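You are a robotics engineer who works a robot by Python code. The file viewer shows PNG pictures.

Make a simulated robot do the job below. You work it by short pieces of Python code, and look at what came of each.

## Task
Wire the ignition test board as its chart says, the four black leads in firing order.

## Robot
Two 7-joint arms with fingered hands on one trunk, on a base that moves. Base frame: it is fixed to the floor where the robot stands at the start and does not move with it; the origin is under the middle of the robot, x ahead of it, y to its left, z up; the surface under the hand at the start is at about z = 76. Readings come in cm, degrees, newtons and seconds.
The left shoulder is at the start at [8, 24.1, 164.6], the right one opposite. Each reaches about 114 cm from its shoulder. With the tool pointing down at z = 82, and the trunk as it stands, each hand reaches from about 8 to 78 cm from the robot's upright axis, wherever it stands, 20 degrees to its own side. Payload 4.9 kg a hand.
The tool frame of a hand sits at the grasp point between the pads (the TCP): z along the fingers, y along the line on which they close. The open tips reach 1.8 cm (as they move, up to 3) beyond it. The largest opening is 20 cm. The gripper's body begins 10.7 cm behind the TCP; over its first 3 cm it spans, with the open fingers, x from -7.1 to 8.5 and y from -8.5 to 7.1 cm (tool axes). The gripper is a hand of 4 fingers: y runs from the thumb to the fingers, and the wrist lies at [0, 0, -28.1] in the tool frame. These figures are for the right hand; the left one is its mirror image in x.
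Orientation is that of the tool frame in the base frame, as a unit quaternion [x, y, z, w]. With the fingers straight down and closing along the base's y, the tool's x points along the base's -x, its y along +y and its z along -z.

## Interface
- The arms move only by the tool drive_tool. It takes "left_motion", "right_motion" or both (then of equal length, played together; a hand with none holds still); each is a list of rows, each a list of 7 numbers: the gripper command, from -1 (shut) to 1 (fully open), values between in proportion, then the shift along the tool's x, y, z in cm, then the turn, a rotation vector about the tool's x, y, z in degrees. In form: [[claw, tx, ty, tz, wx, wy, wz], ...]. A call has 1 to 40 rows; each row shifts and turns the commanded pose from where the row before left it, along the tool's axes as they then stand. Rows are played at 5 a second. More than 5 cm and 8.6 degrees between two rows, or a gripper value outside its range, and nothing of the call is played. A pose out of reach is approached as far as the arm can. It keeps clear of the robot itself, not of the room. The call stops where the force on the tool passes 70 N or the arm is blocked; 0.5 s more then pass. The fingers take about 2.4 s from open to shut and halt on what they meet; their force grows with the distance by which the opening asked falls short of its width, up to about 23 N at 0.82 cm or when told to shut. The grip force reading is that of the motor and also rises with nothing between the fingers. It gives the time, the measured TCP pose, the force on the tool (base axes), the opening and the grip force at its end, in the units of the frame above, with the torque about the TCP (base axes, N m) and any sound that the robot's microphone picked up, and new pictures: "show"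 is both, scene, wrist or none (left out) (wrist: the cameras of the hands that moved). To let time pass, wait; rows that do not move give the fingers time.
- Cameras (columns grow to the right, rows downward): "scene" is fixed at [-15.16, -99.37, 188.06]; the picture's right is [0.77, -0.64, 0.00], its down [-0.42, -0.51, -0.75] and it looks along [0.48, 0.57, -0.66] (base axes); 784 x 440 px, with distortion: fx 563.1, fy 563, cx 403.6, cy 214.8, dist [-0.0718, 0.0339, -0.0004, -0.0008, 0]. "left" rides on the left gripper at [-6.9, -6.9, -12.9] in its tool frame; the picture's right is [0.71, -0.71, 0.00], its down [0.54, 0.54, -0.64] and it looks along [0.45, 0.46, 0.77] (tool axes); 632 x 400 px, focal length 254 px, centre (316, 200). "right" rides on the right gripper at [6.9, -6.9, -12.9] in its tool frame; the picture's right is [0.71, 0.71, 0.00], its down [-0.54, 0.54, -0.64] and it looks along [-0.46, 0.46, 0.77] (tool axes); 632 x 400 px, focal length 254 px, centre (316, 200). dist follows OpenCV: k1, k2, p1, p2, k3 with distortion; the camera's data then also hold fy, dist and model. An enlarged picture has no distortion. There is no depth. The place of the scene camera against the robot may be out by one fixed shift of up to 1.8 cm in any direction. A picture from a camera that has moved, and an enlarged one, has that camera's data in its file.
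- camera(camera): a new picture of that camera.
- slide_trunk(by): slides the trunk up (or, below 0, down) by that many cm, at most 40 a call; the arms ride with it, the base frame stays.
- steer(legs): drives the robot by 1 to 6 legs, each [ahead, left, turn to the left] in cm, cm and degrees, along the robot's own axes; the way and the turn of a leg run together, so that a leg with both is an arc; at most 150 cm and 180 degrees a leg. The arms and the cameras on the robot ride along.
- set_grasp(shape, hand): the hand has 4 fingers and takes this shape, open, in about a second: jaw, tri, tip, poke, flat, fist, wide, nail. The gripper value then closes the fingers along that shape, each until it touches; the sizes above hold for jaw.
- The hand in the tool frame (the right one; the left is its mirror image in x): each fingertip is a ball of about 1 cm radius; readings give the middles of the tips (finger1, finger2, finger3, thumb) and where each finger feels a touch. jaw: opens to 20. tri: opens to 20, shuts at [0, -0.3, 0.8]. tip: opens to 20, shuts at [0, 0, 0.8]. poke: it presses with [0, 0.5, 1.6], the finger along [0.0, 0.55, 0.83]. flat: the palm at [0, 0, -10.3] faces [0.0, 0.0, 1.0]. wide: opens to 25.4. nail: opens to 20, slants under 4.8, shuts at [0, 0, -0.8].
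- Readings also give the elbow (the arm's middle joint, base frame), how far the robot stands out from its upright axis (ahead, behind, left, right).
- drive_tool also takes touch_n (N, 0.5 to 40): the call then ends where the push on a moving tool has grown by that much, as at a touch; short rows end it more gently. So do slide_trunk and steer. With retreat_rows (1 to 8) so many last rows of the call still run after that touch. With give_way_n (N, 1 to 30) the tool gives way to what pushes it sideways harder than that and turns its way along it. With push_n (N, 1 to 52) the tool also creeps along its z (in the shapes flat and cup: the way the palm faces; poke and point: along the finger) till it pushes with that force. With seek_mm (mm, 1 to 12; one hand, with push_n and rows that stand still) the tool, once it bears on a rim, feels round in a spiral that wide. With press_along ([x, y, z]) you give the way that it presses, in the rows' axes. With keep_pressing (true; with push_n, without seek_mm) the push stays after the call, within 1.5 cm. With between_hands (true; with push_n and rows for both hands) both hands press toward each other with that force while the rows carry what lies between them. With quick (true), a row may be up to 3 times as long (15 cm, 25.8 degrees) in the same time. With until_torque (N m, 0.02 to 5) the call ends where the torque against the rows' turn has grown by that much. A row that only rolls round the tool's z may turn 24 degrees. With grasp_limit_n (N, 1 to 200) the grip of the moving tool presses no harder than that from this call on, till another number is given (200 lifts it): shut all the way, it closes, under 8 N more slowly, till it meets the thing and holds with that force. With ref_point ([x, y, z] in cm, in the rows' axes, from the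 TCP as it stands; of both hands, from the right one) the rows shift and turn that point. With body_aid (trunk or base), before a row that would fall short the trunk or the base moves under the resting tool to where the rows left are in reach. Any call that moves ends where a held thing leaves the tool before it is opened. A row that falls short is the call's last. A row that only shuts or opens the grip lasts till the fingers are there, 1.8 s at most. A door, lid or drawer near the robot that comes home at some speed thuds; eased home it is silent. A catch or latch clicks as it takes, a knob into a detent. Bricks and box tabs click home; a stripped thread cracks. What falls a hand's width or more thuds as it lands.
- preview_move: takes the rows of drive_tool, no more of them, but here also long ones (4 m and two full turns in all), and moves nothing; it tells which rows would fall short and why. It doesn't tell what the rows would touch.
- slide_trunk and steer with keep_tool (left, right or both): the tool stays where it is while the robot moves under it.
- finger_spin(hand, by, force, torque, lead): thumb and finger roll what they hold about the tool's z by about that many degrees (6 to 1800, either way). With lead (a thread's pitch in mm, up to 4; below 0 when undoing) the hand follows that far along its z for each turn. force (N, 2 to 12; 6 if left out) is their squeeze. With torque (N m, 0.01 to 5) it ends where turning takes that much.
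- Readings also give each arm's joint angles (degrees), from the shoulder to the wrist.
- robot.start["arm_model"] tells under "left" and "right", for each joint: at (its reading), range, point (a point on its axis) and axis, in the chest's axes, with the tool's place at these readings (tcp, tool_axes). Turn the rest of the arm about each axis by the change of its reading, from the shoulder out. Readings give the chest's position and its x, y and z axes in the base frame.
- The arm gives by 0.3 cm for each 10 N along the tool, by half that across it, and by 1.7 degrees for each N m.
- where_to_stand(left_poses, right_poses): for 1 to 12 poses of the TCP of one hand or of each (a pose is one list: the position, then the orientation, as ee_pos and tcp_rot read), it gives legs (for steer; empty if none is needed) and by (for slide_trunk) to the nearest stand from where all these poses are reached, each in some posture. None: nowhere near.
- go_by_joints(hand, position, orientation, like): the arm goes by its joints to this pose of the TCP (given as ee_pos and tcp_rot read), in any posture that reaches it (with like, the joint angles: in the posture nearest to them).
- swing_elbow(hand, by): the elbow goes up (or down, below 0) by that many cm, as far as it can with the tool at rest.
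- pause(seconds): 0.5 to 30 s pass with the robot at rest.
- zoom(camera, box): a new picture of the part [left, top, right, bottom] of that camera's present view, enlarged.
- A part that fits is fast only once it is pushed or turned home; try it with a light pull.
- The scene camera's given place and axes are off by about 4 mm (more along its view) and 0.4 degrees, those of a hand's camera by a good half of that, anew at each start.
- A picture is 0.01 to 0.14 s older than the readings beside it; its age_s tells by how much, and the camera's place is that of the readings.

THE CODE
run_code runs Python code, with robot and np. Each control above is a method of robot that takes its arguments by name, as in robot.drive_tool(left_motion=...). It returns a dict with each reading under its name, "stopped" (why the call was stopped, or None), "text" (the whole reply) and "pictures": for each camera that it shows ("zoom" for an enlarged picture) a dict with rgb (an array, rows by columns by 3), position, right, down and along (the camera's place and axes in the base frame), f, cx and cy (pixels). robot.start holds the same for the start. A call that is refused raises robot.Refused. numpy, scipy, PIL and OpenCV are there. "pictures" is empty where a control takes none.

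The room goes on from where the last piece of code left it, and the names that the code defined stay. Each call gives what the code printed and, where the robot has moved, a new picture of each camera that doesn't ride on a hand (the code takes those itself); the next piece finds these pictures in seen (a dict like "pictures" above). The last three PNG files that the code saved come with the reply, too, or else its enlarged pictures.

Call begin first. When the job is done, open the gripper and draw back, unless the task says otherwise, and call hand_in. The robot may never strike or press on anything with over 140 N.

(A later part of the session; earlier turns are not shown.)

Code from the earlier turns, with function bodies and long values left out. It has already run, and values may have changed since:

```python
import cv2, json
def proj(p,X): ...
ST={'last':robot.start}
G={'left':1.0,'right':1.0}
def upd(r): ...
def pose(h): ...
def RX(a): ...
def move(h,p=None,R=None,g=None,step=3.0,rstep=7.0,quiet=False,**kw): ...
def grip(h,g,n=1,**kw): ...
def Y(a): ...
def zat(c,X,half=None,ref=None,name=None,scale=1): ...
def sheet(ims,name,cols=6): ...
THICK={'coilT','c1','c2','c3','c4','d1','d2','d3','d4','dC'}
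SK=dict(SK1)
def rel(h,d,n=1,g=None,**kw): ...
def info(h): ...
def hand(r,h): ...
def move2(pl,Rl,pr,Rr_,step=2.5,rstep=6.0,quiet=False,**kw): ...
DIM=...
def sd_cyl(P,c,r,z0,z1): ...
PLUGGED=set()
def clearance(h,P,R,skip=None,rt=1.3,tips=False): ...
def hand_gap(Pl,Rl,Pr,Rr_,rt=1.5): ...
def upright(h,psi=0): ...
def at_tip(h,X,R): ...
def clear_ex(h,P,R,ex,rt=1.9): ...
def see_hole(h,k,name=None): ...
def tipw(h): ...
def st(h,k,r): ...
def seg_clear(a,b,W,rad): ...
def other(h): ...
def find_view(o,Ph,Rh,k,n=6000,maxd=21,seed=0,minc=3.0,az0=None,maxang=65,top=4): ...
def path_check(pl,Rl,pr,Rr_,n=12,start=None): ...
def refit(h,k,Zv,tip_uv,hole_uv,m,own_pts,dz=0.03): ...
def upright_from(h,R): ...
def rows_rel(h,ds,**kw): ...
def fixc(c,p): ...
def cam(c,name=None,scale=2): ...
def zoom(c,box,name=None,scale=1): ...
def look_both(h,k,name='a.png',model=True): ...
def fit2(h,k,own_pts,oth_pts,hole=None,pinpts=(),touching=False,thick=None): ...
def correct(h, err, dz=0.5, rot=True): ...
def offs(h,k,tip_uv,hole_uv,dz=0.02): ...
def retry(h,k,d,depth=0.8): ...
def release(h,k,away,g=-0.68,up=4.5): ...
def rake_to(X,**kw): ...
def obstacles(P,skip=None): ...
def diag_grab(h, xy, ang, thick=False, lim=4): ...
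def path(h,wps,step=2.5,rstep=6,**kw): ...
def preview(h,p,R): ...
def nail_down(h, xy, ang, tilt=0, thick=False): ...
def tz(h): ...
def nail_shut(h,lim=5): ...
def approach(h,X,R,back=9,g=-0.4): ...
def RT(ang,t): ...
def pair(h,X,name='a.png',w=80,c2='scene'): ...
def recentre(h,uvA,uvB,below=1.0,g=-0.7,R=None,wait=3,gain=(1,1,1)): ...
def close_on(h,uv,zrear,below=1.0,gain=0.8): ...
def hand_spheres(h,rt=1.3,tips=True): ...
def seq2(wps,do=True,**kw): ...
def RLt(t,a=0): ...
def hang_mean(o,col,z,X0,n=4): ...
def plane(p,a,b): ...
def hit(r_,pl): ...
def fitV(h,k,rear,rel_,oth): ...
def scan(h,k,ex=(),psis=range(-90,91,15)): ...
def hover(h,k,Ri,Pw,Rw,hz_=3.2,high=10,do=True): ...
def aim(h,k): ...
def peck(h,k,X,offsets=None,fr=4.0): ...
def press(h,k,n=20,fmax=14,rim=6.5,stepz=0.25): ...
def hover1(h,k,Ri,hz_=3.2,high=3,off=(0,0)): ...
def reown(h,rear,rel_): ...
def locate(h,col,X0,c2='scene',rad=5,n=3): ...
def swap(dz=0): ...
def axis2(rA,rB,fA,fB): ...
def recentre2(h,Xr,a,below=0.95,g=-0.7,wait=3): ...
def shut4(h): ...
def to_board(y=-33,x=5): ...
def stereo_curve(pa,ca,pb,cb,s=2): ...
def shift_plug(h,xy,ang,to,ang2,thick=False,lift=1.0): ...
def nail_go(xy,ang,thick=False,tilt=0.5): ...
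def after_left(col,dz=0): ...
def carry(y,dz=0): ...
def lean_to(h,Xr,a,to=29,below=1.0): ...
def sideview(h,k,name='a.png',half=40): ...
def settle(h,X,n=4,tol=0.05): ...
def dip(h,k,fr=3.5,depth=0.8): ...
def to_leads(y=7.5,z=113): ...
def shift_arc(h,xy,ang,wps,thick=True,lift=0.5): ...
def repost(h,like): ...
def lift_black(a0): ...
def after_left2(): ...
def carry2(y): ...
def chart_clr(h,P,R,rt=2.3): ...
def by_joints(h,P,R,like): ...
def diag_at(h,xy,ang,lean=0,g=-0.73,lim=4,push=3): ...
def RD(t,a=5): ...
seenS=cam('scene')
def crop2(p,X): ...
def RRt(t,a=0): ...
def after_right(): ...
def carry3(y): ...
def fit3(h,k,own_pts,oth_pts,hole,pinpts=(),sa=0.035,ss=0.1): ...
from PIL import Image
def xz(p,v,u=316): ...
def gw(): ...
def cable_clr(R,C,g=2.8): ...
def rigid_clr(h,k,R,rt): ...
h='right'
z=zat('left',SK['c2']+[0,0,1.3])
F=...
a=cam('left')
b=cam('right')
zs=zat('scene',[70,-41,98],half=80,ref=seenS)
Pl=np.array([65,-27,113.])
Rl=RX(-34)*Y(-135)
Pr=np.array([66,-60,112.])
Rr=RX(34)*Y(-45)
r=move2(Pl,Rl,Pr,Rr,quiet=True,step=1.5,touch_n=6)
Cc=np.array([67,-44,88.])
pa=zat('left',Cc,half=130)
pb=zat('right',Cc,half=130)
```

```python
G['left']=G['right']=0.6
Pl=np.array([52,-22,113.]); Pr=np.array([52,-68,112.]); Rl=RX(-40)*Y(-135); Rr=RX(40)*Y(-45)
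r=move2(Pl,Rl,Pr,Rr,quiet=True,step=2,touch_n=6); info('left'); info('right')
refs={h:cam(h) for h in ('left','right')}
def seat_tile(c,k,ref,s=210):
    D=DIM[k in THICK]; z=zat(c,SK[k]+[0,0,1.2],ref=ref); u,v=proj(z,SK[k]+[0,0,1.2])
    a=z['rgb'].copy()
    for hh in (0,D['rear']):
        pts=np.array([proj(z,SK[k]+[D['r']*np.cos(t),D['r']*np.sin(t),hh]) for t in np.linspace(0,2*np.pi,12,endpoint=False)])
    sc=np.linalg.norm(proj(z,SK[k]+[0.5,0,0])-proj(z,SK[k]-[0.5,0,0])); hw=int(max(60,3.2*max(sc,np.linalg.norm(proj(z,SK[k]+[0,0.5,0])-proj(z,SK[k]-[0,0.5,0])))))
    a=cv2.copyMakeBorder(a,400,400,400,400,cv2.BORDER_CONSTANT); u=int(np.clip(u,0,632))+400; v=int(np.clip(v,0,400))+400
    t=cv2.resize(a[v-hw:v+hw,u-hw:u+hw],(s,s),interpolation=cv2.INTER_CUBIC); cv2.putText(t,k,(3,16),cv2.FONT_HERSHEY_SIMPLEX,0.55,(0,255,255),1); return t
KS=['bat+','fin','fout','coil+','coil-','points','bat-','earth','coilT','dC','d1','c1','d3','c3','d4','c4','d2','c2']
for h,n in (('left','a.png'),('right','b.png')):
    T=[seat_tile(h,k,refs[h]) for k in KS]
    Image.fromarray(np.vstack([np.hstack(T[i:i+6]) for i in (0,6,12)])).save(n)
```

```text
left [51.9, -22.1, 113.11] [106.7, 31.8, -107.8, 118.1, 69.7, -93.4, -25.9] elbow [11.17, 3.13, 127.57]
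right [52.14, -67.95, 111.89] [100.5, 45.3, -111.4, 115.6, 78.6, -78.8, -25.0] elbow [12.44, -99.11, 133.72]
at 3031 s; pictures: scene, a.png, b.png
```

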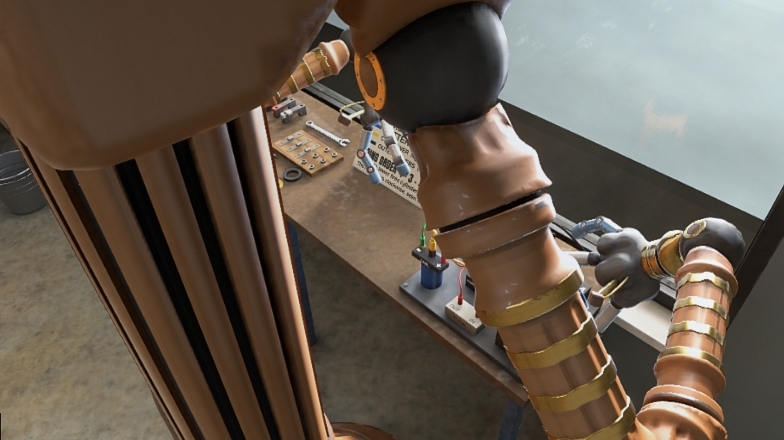

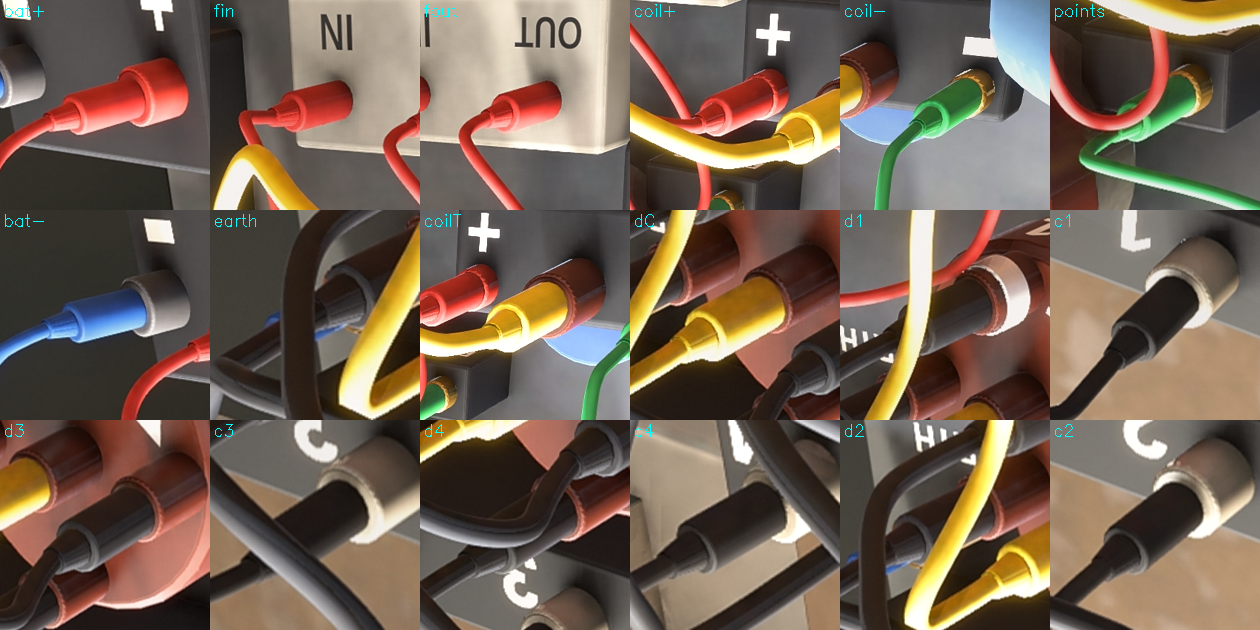

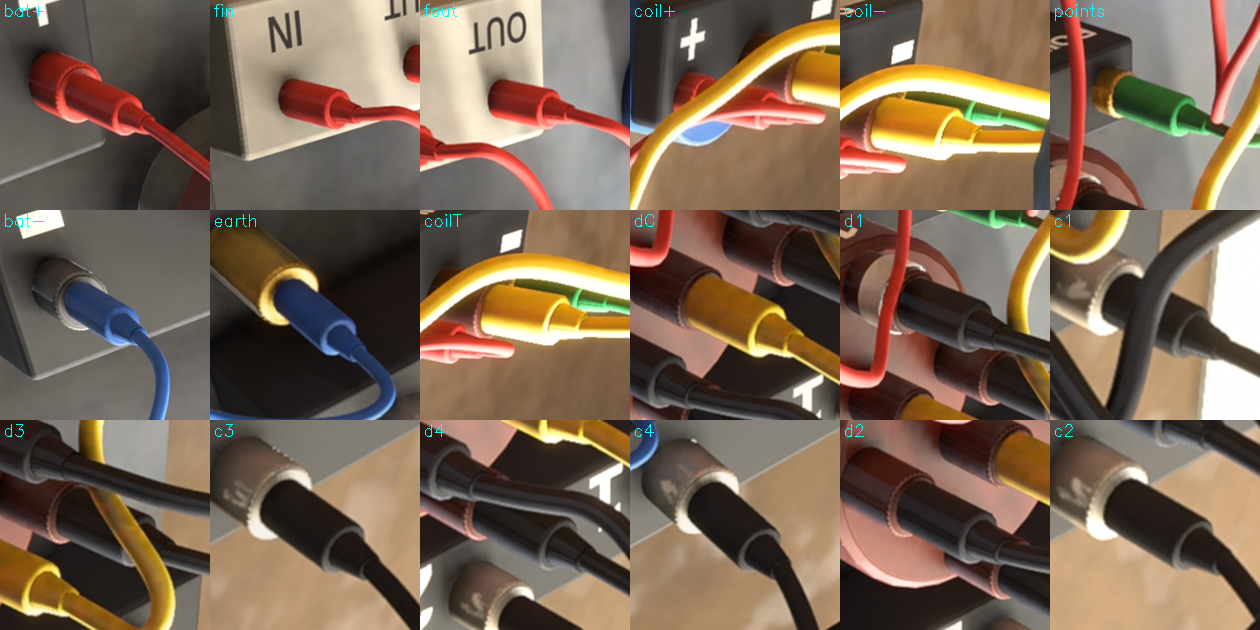

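```python
r=move2([47,-22,114],Rl,[47,-66,114],Rr,quiet=True,step=2)
b=ST['last']['robot x, y, heading']
r=upd(robot.steer(legs=[[-14,0,0],[0,62,0]])); print(r['robot x, y, heading'],r['stopped']); info('left'); info('right')
upd(robot.pause(seconds=5))
s=cam('scene'); z=zat('scene',[63,-43,88],half=110,ref=seenS)
Image.fromarray(cv2.resize(z['rgb'],None,fx=1.6,fy=1.6,interpolation=cv2.INTER_CUBIC)).save('a.png')
s0=robot.start['pictures']['scene']['rgb']
f=lambda im: cv2.resize(im[0:260,130:520],None,fx=2,fy=2,interpolation=cv2.INTER_CUBIC)
Image.fromarray(np.hstack([f(s0),f(s['rgb'])])).save('b.png')
f=lambda im: cv2.resize(im[160:420,340:730],None,fx=2,fy=2,interpolation=cv2.INTER_CUBIC)
Image.fromarray(np.hstack([f(s0),f(s['rgb'])])).save('c.png')
```

```text
[-7.81, 17.95, 0.1] None
left [33.06, 39.83, 113.83] [107.0, 47.7, -117.5, 124.1, 78.0, -78.2, -21.8] elbow [-5.81, 73.1, 134.54]
right [32.79, -4.25, 114.28] [101.2, 56.8, -120.2, 124.6, 82.0, -67.3, -19.7] elbow [-3.44, -42.83, 139.65]
at 3042 s; pictures: scene, a.png, b.png, c.png
```

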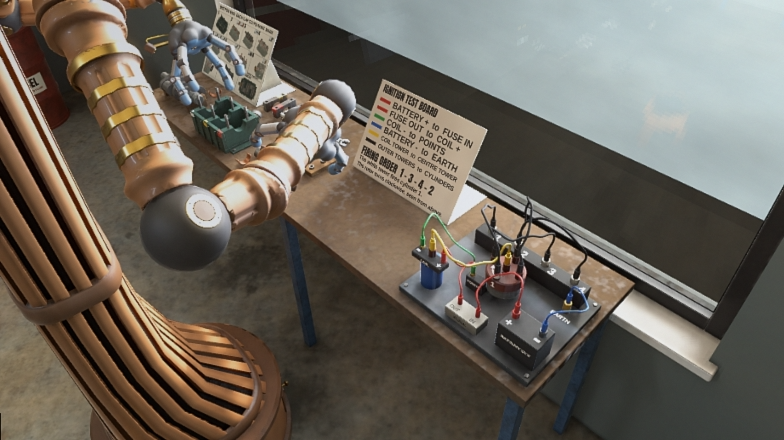

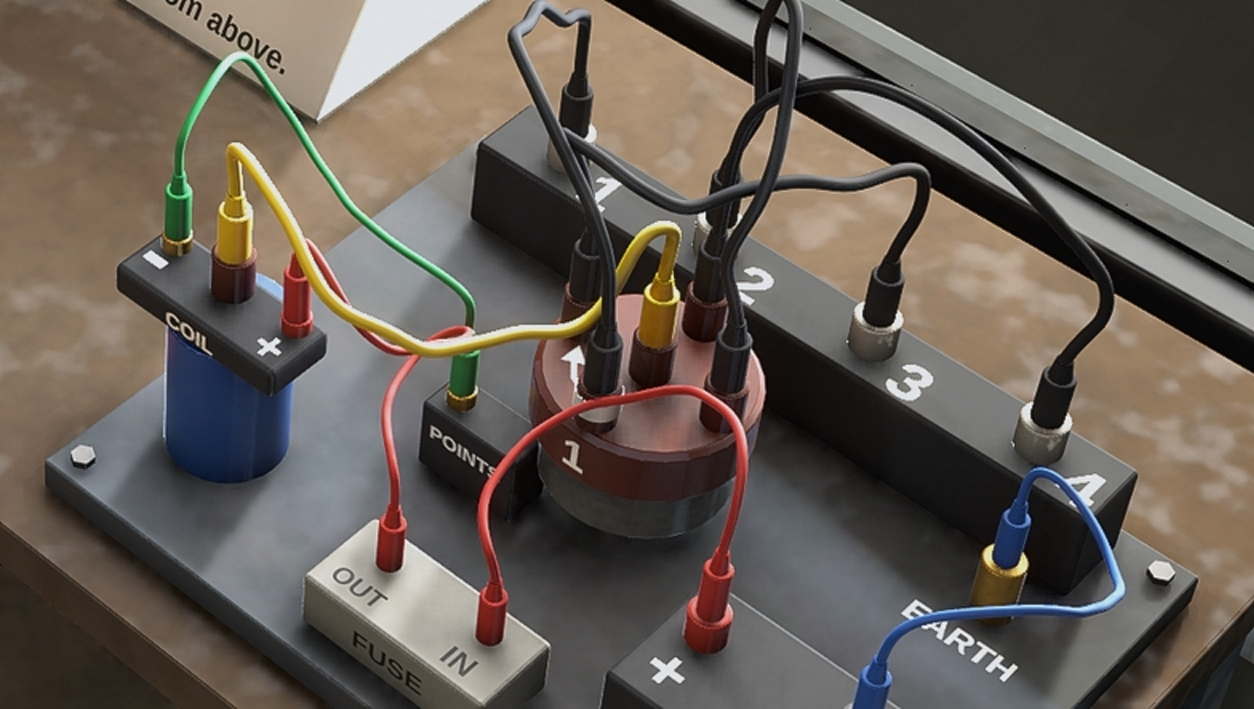

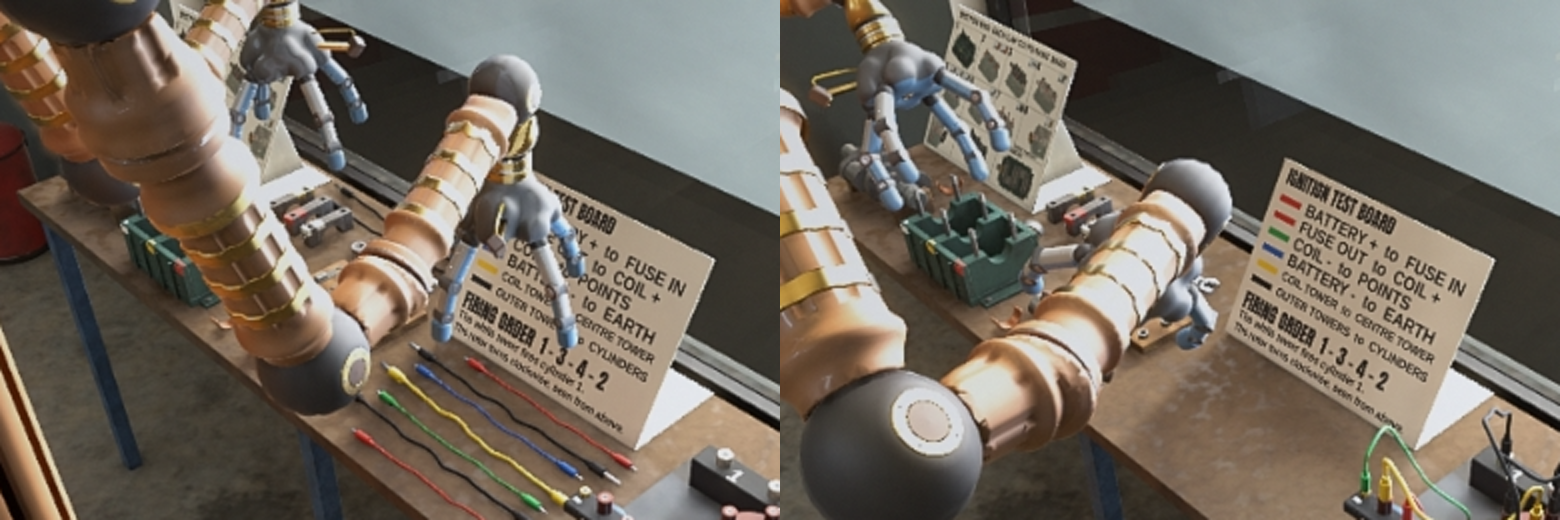

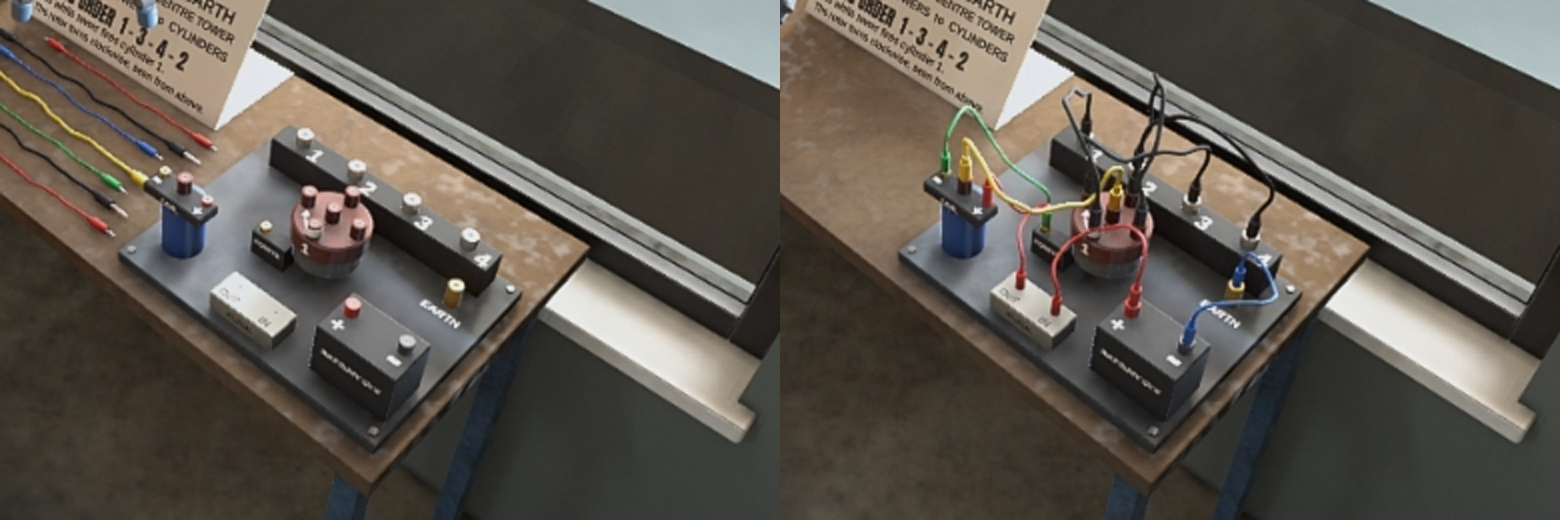

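Request:
hand_in()

```text
Handed in.
```

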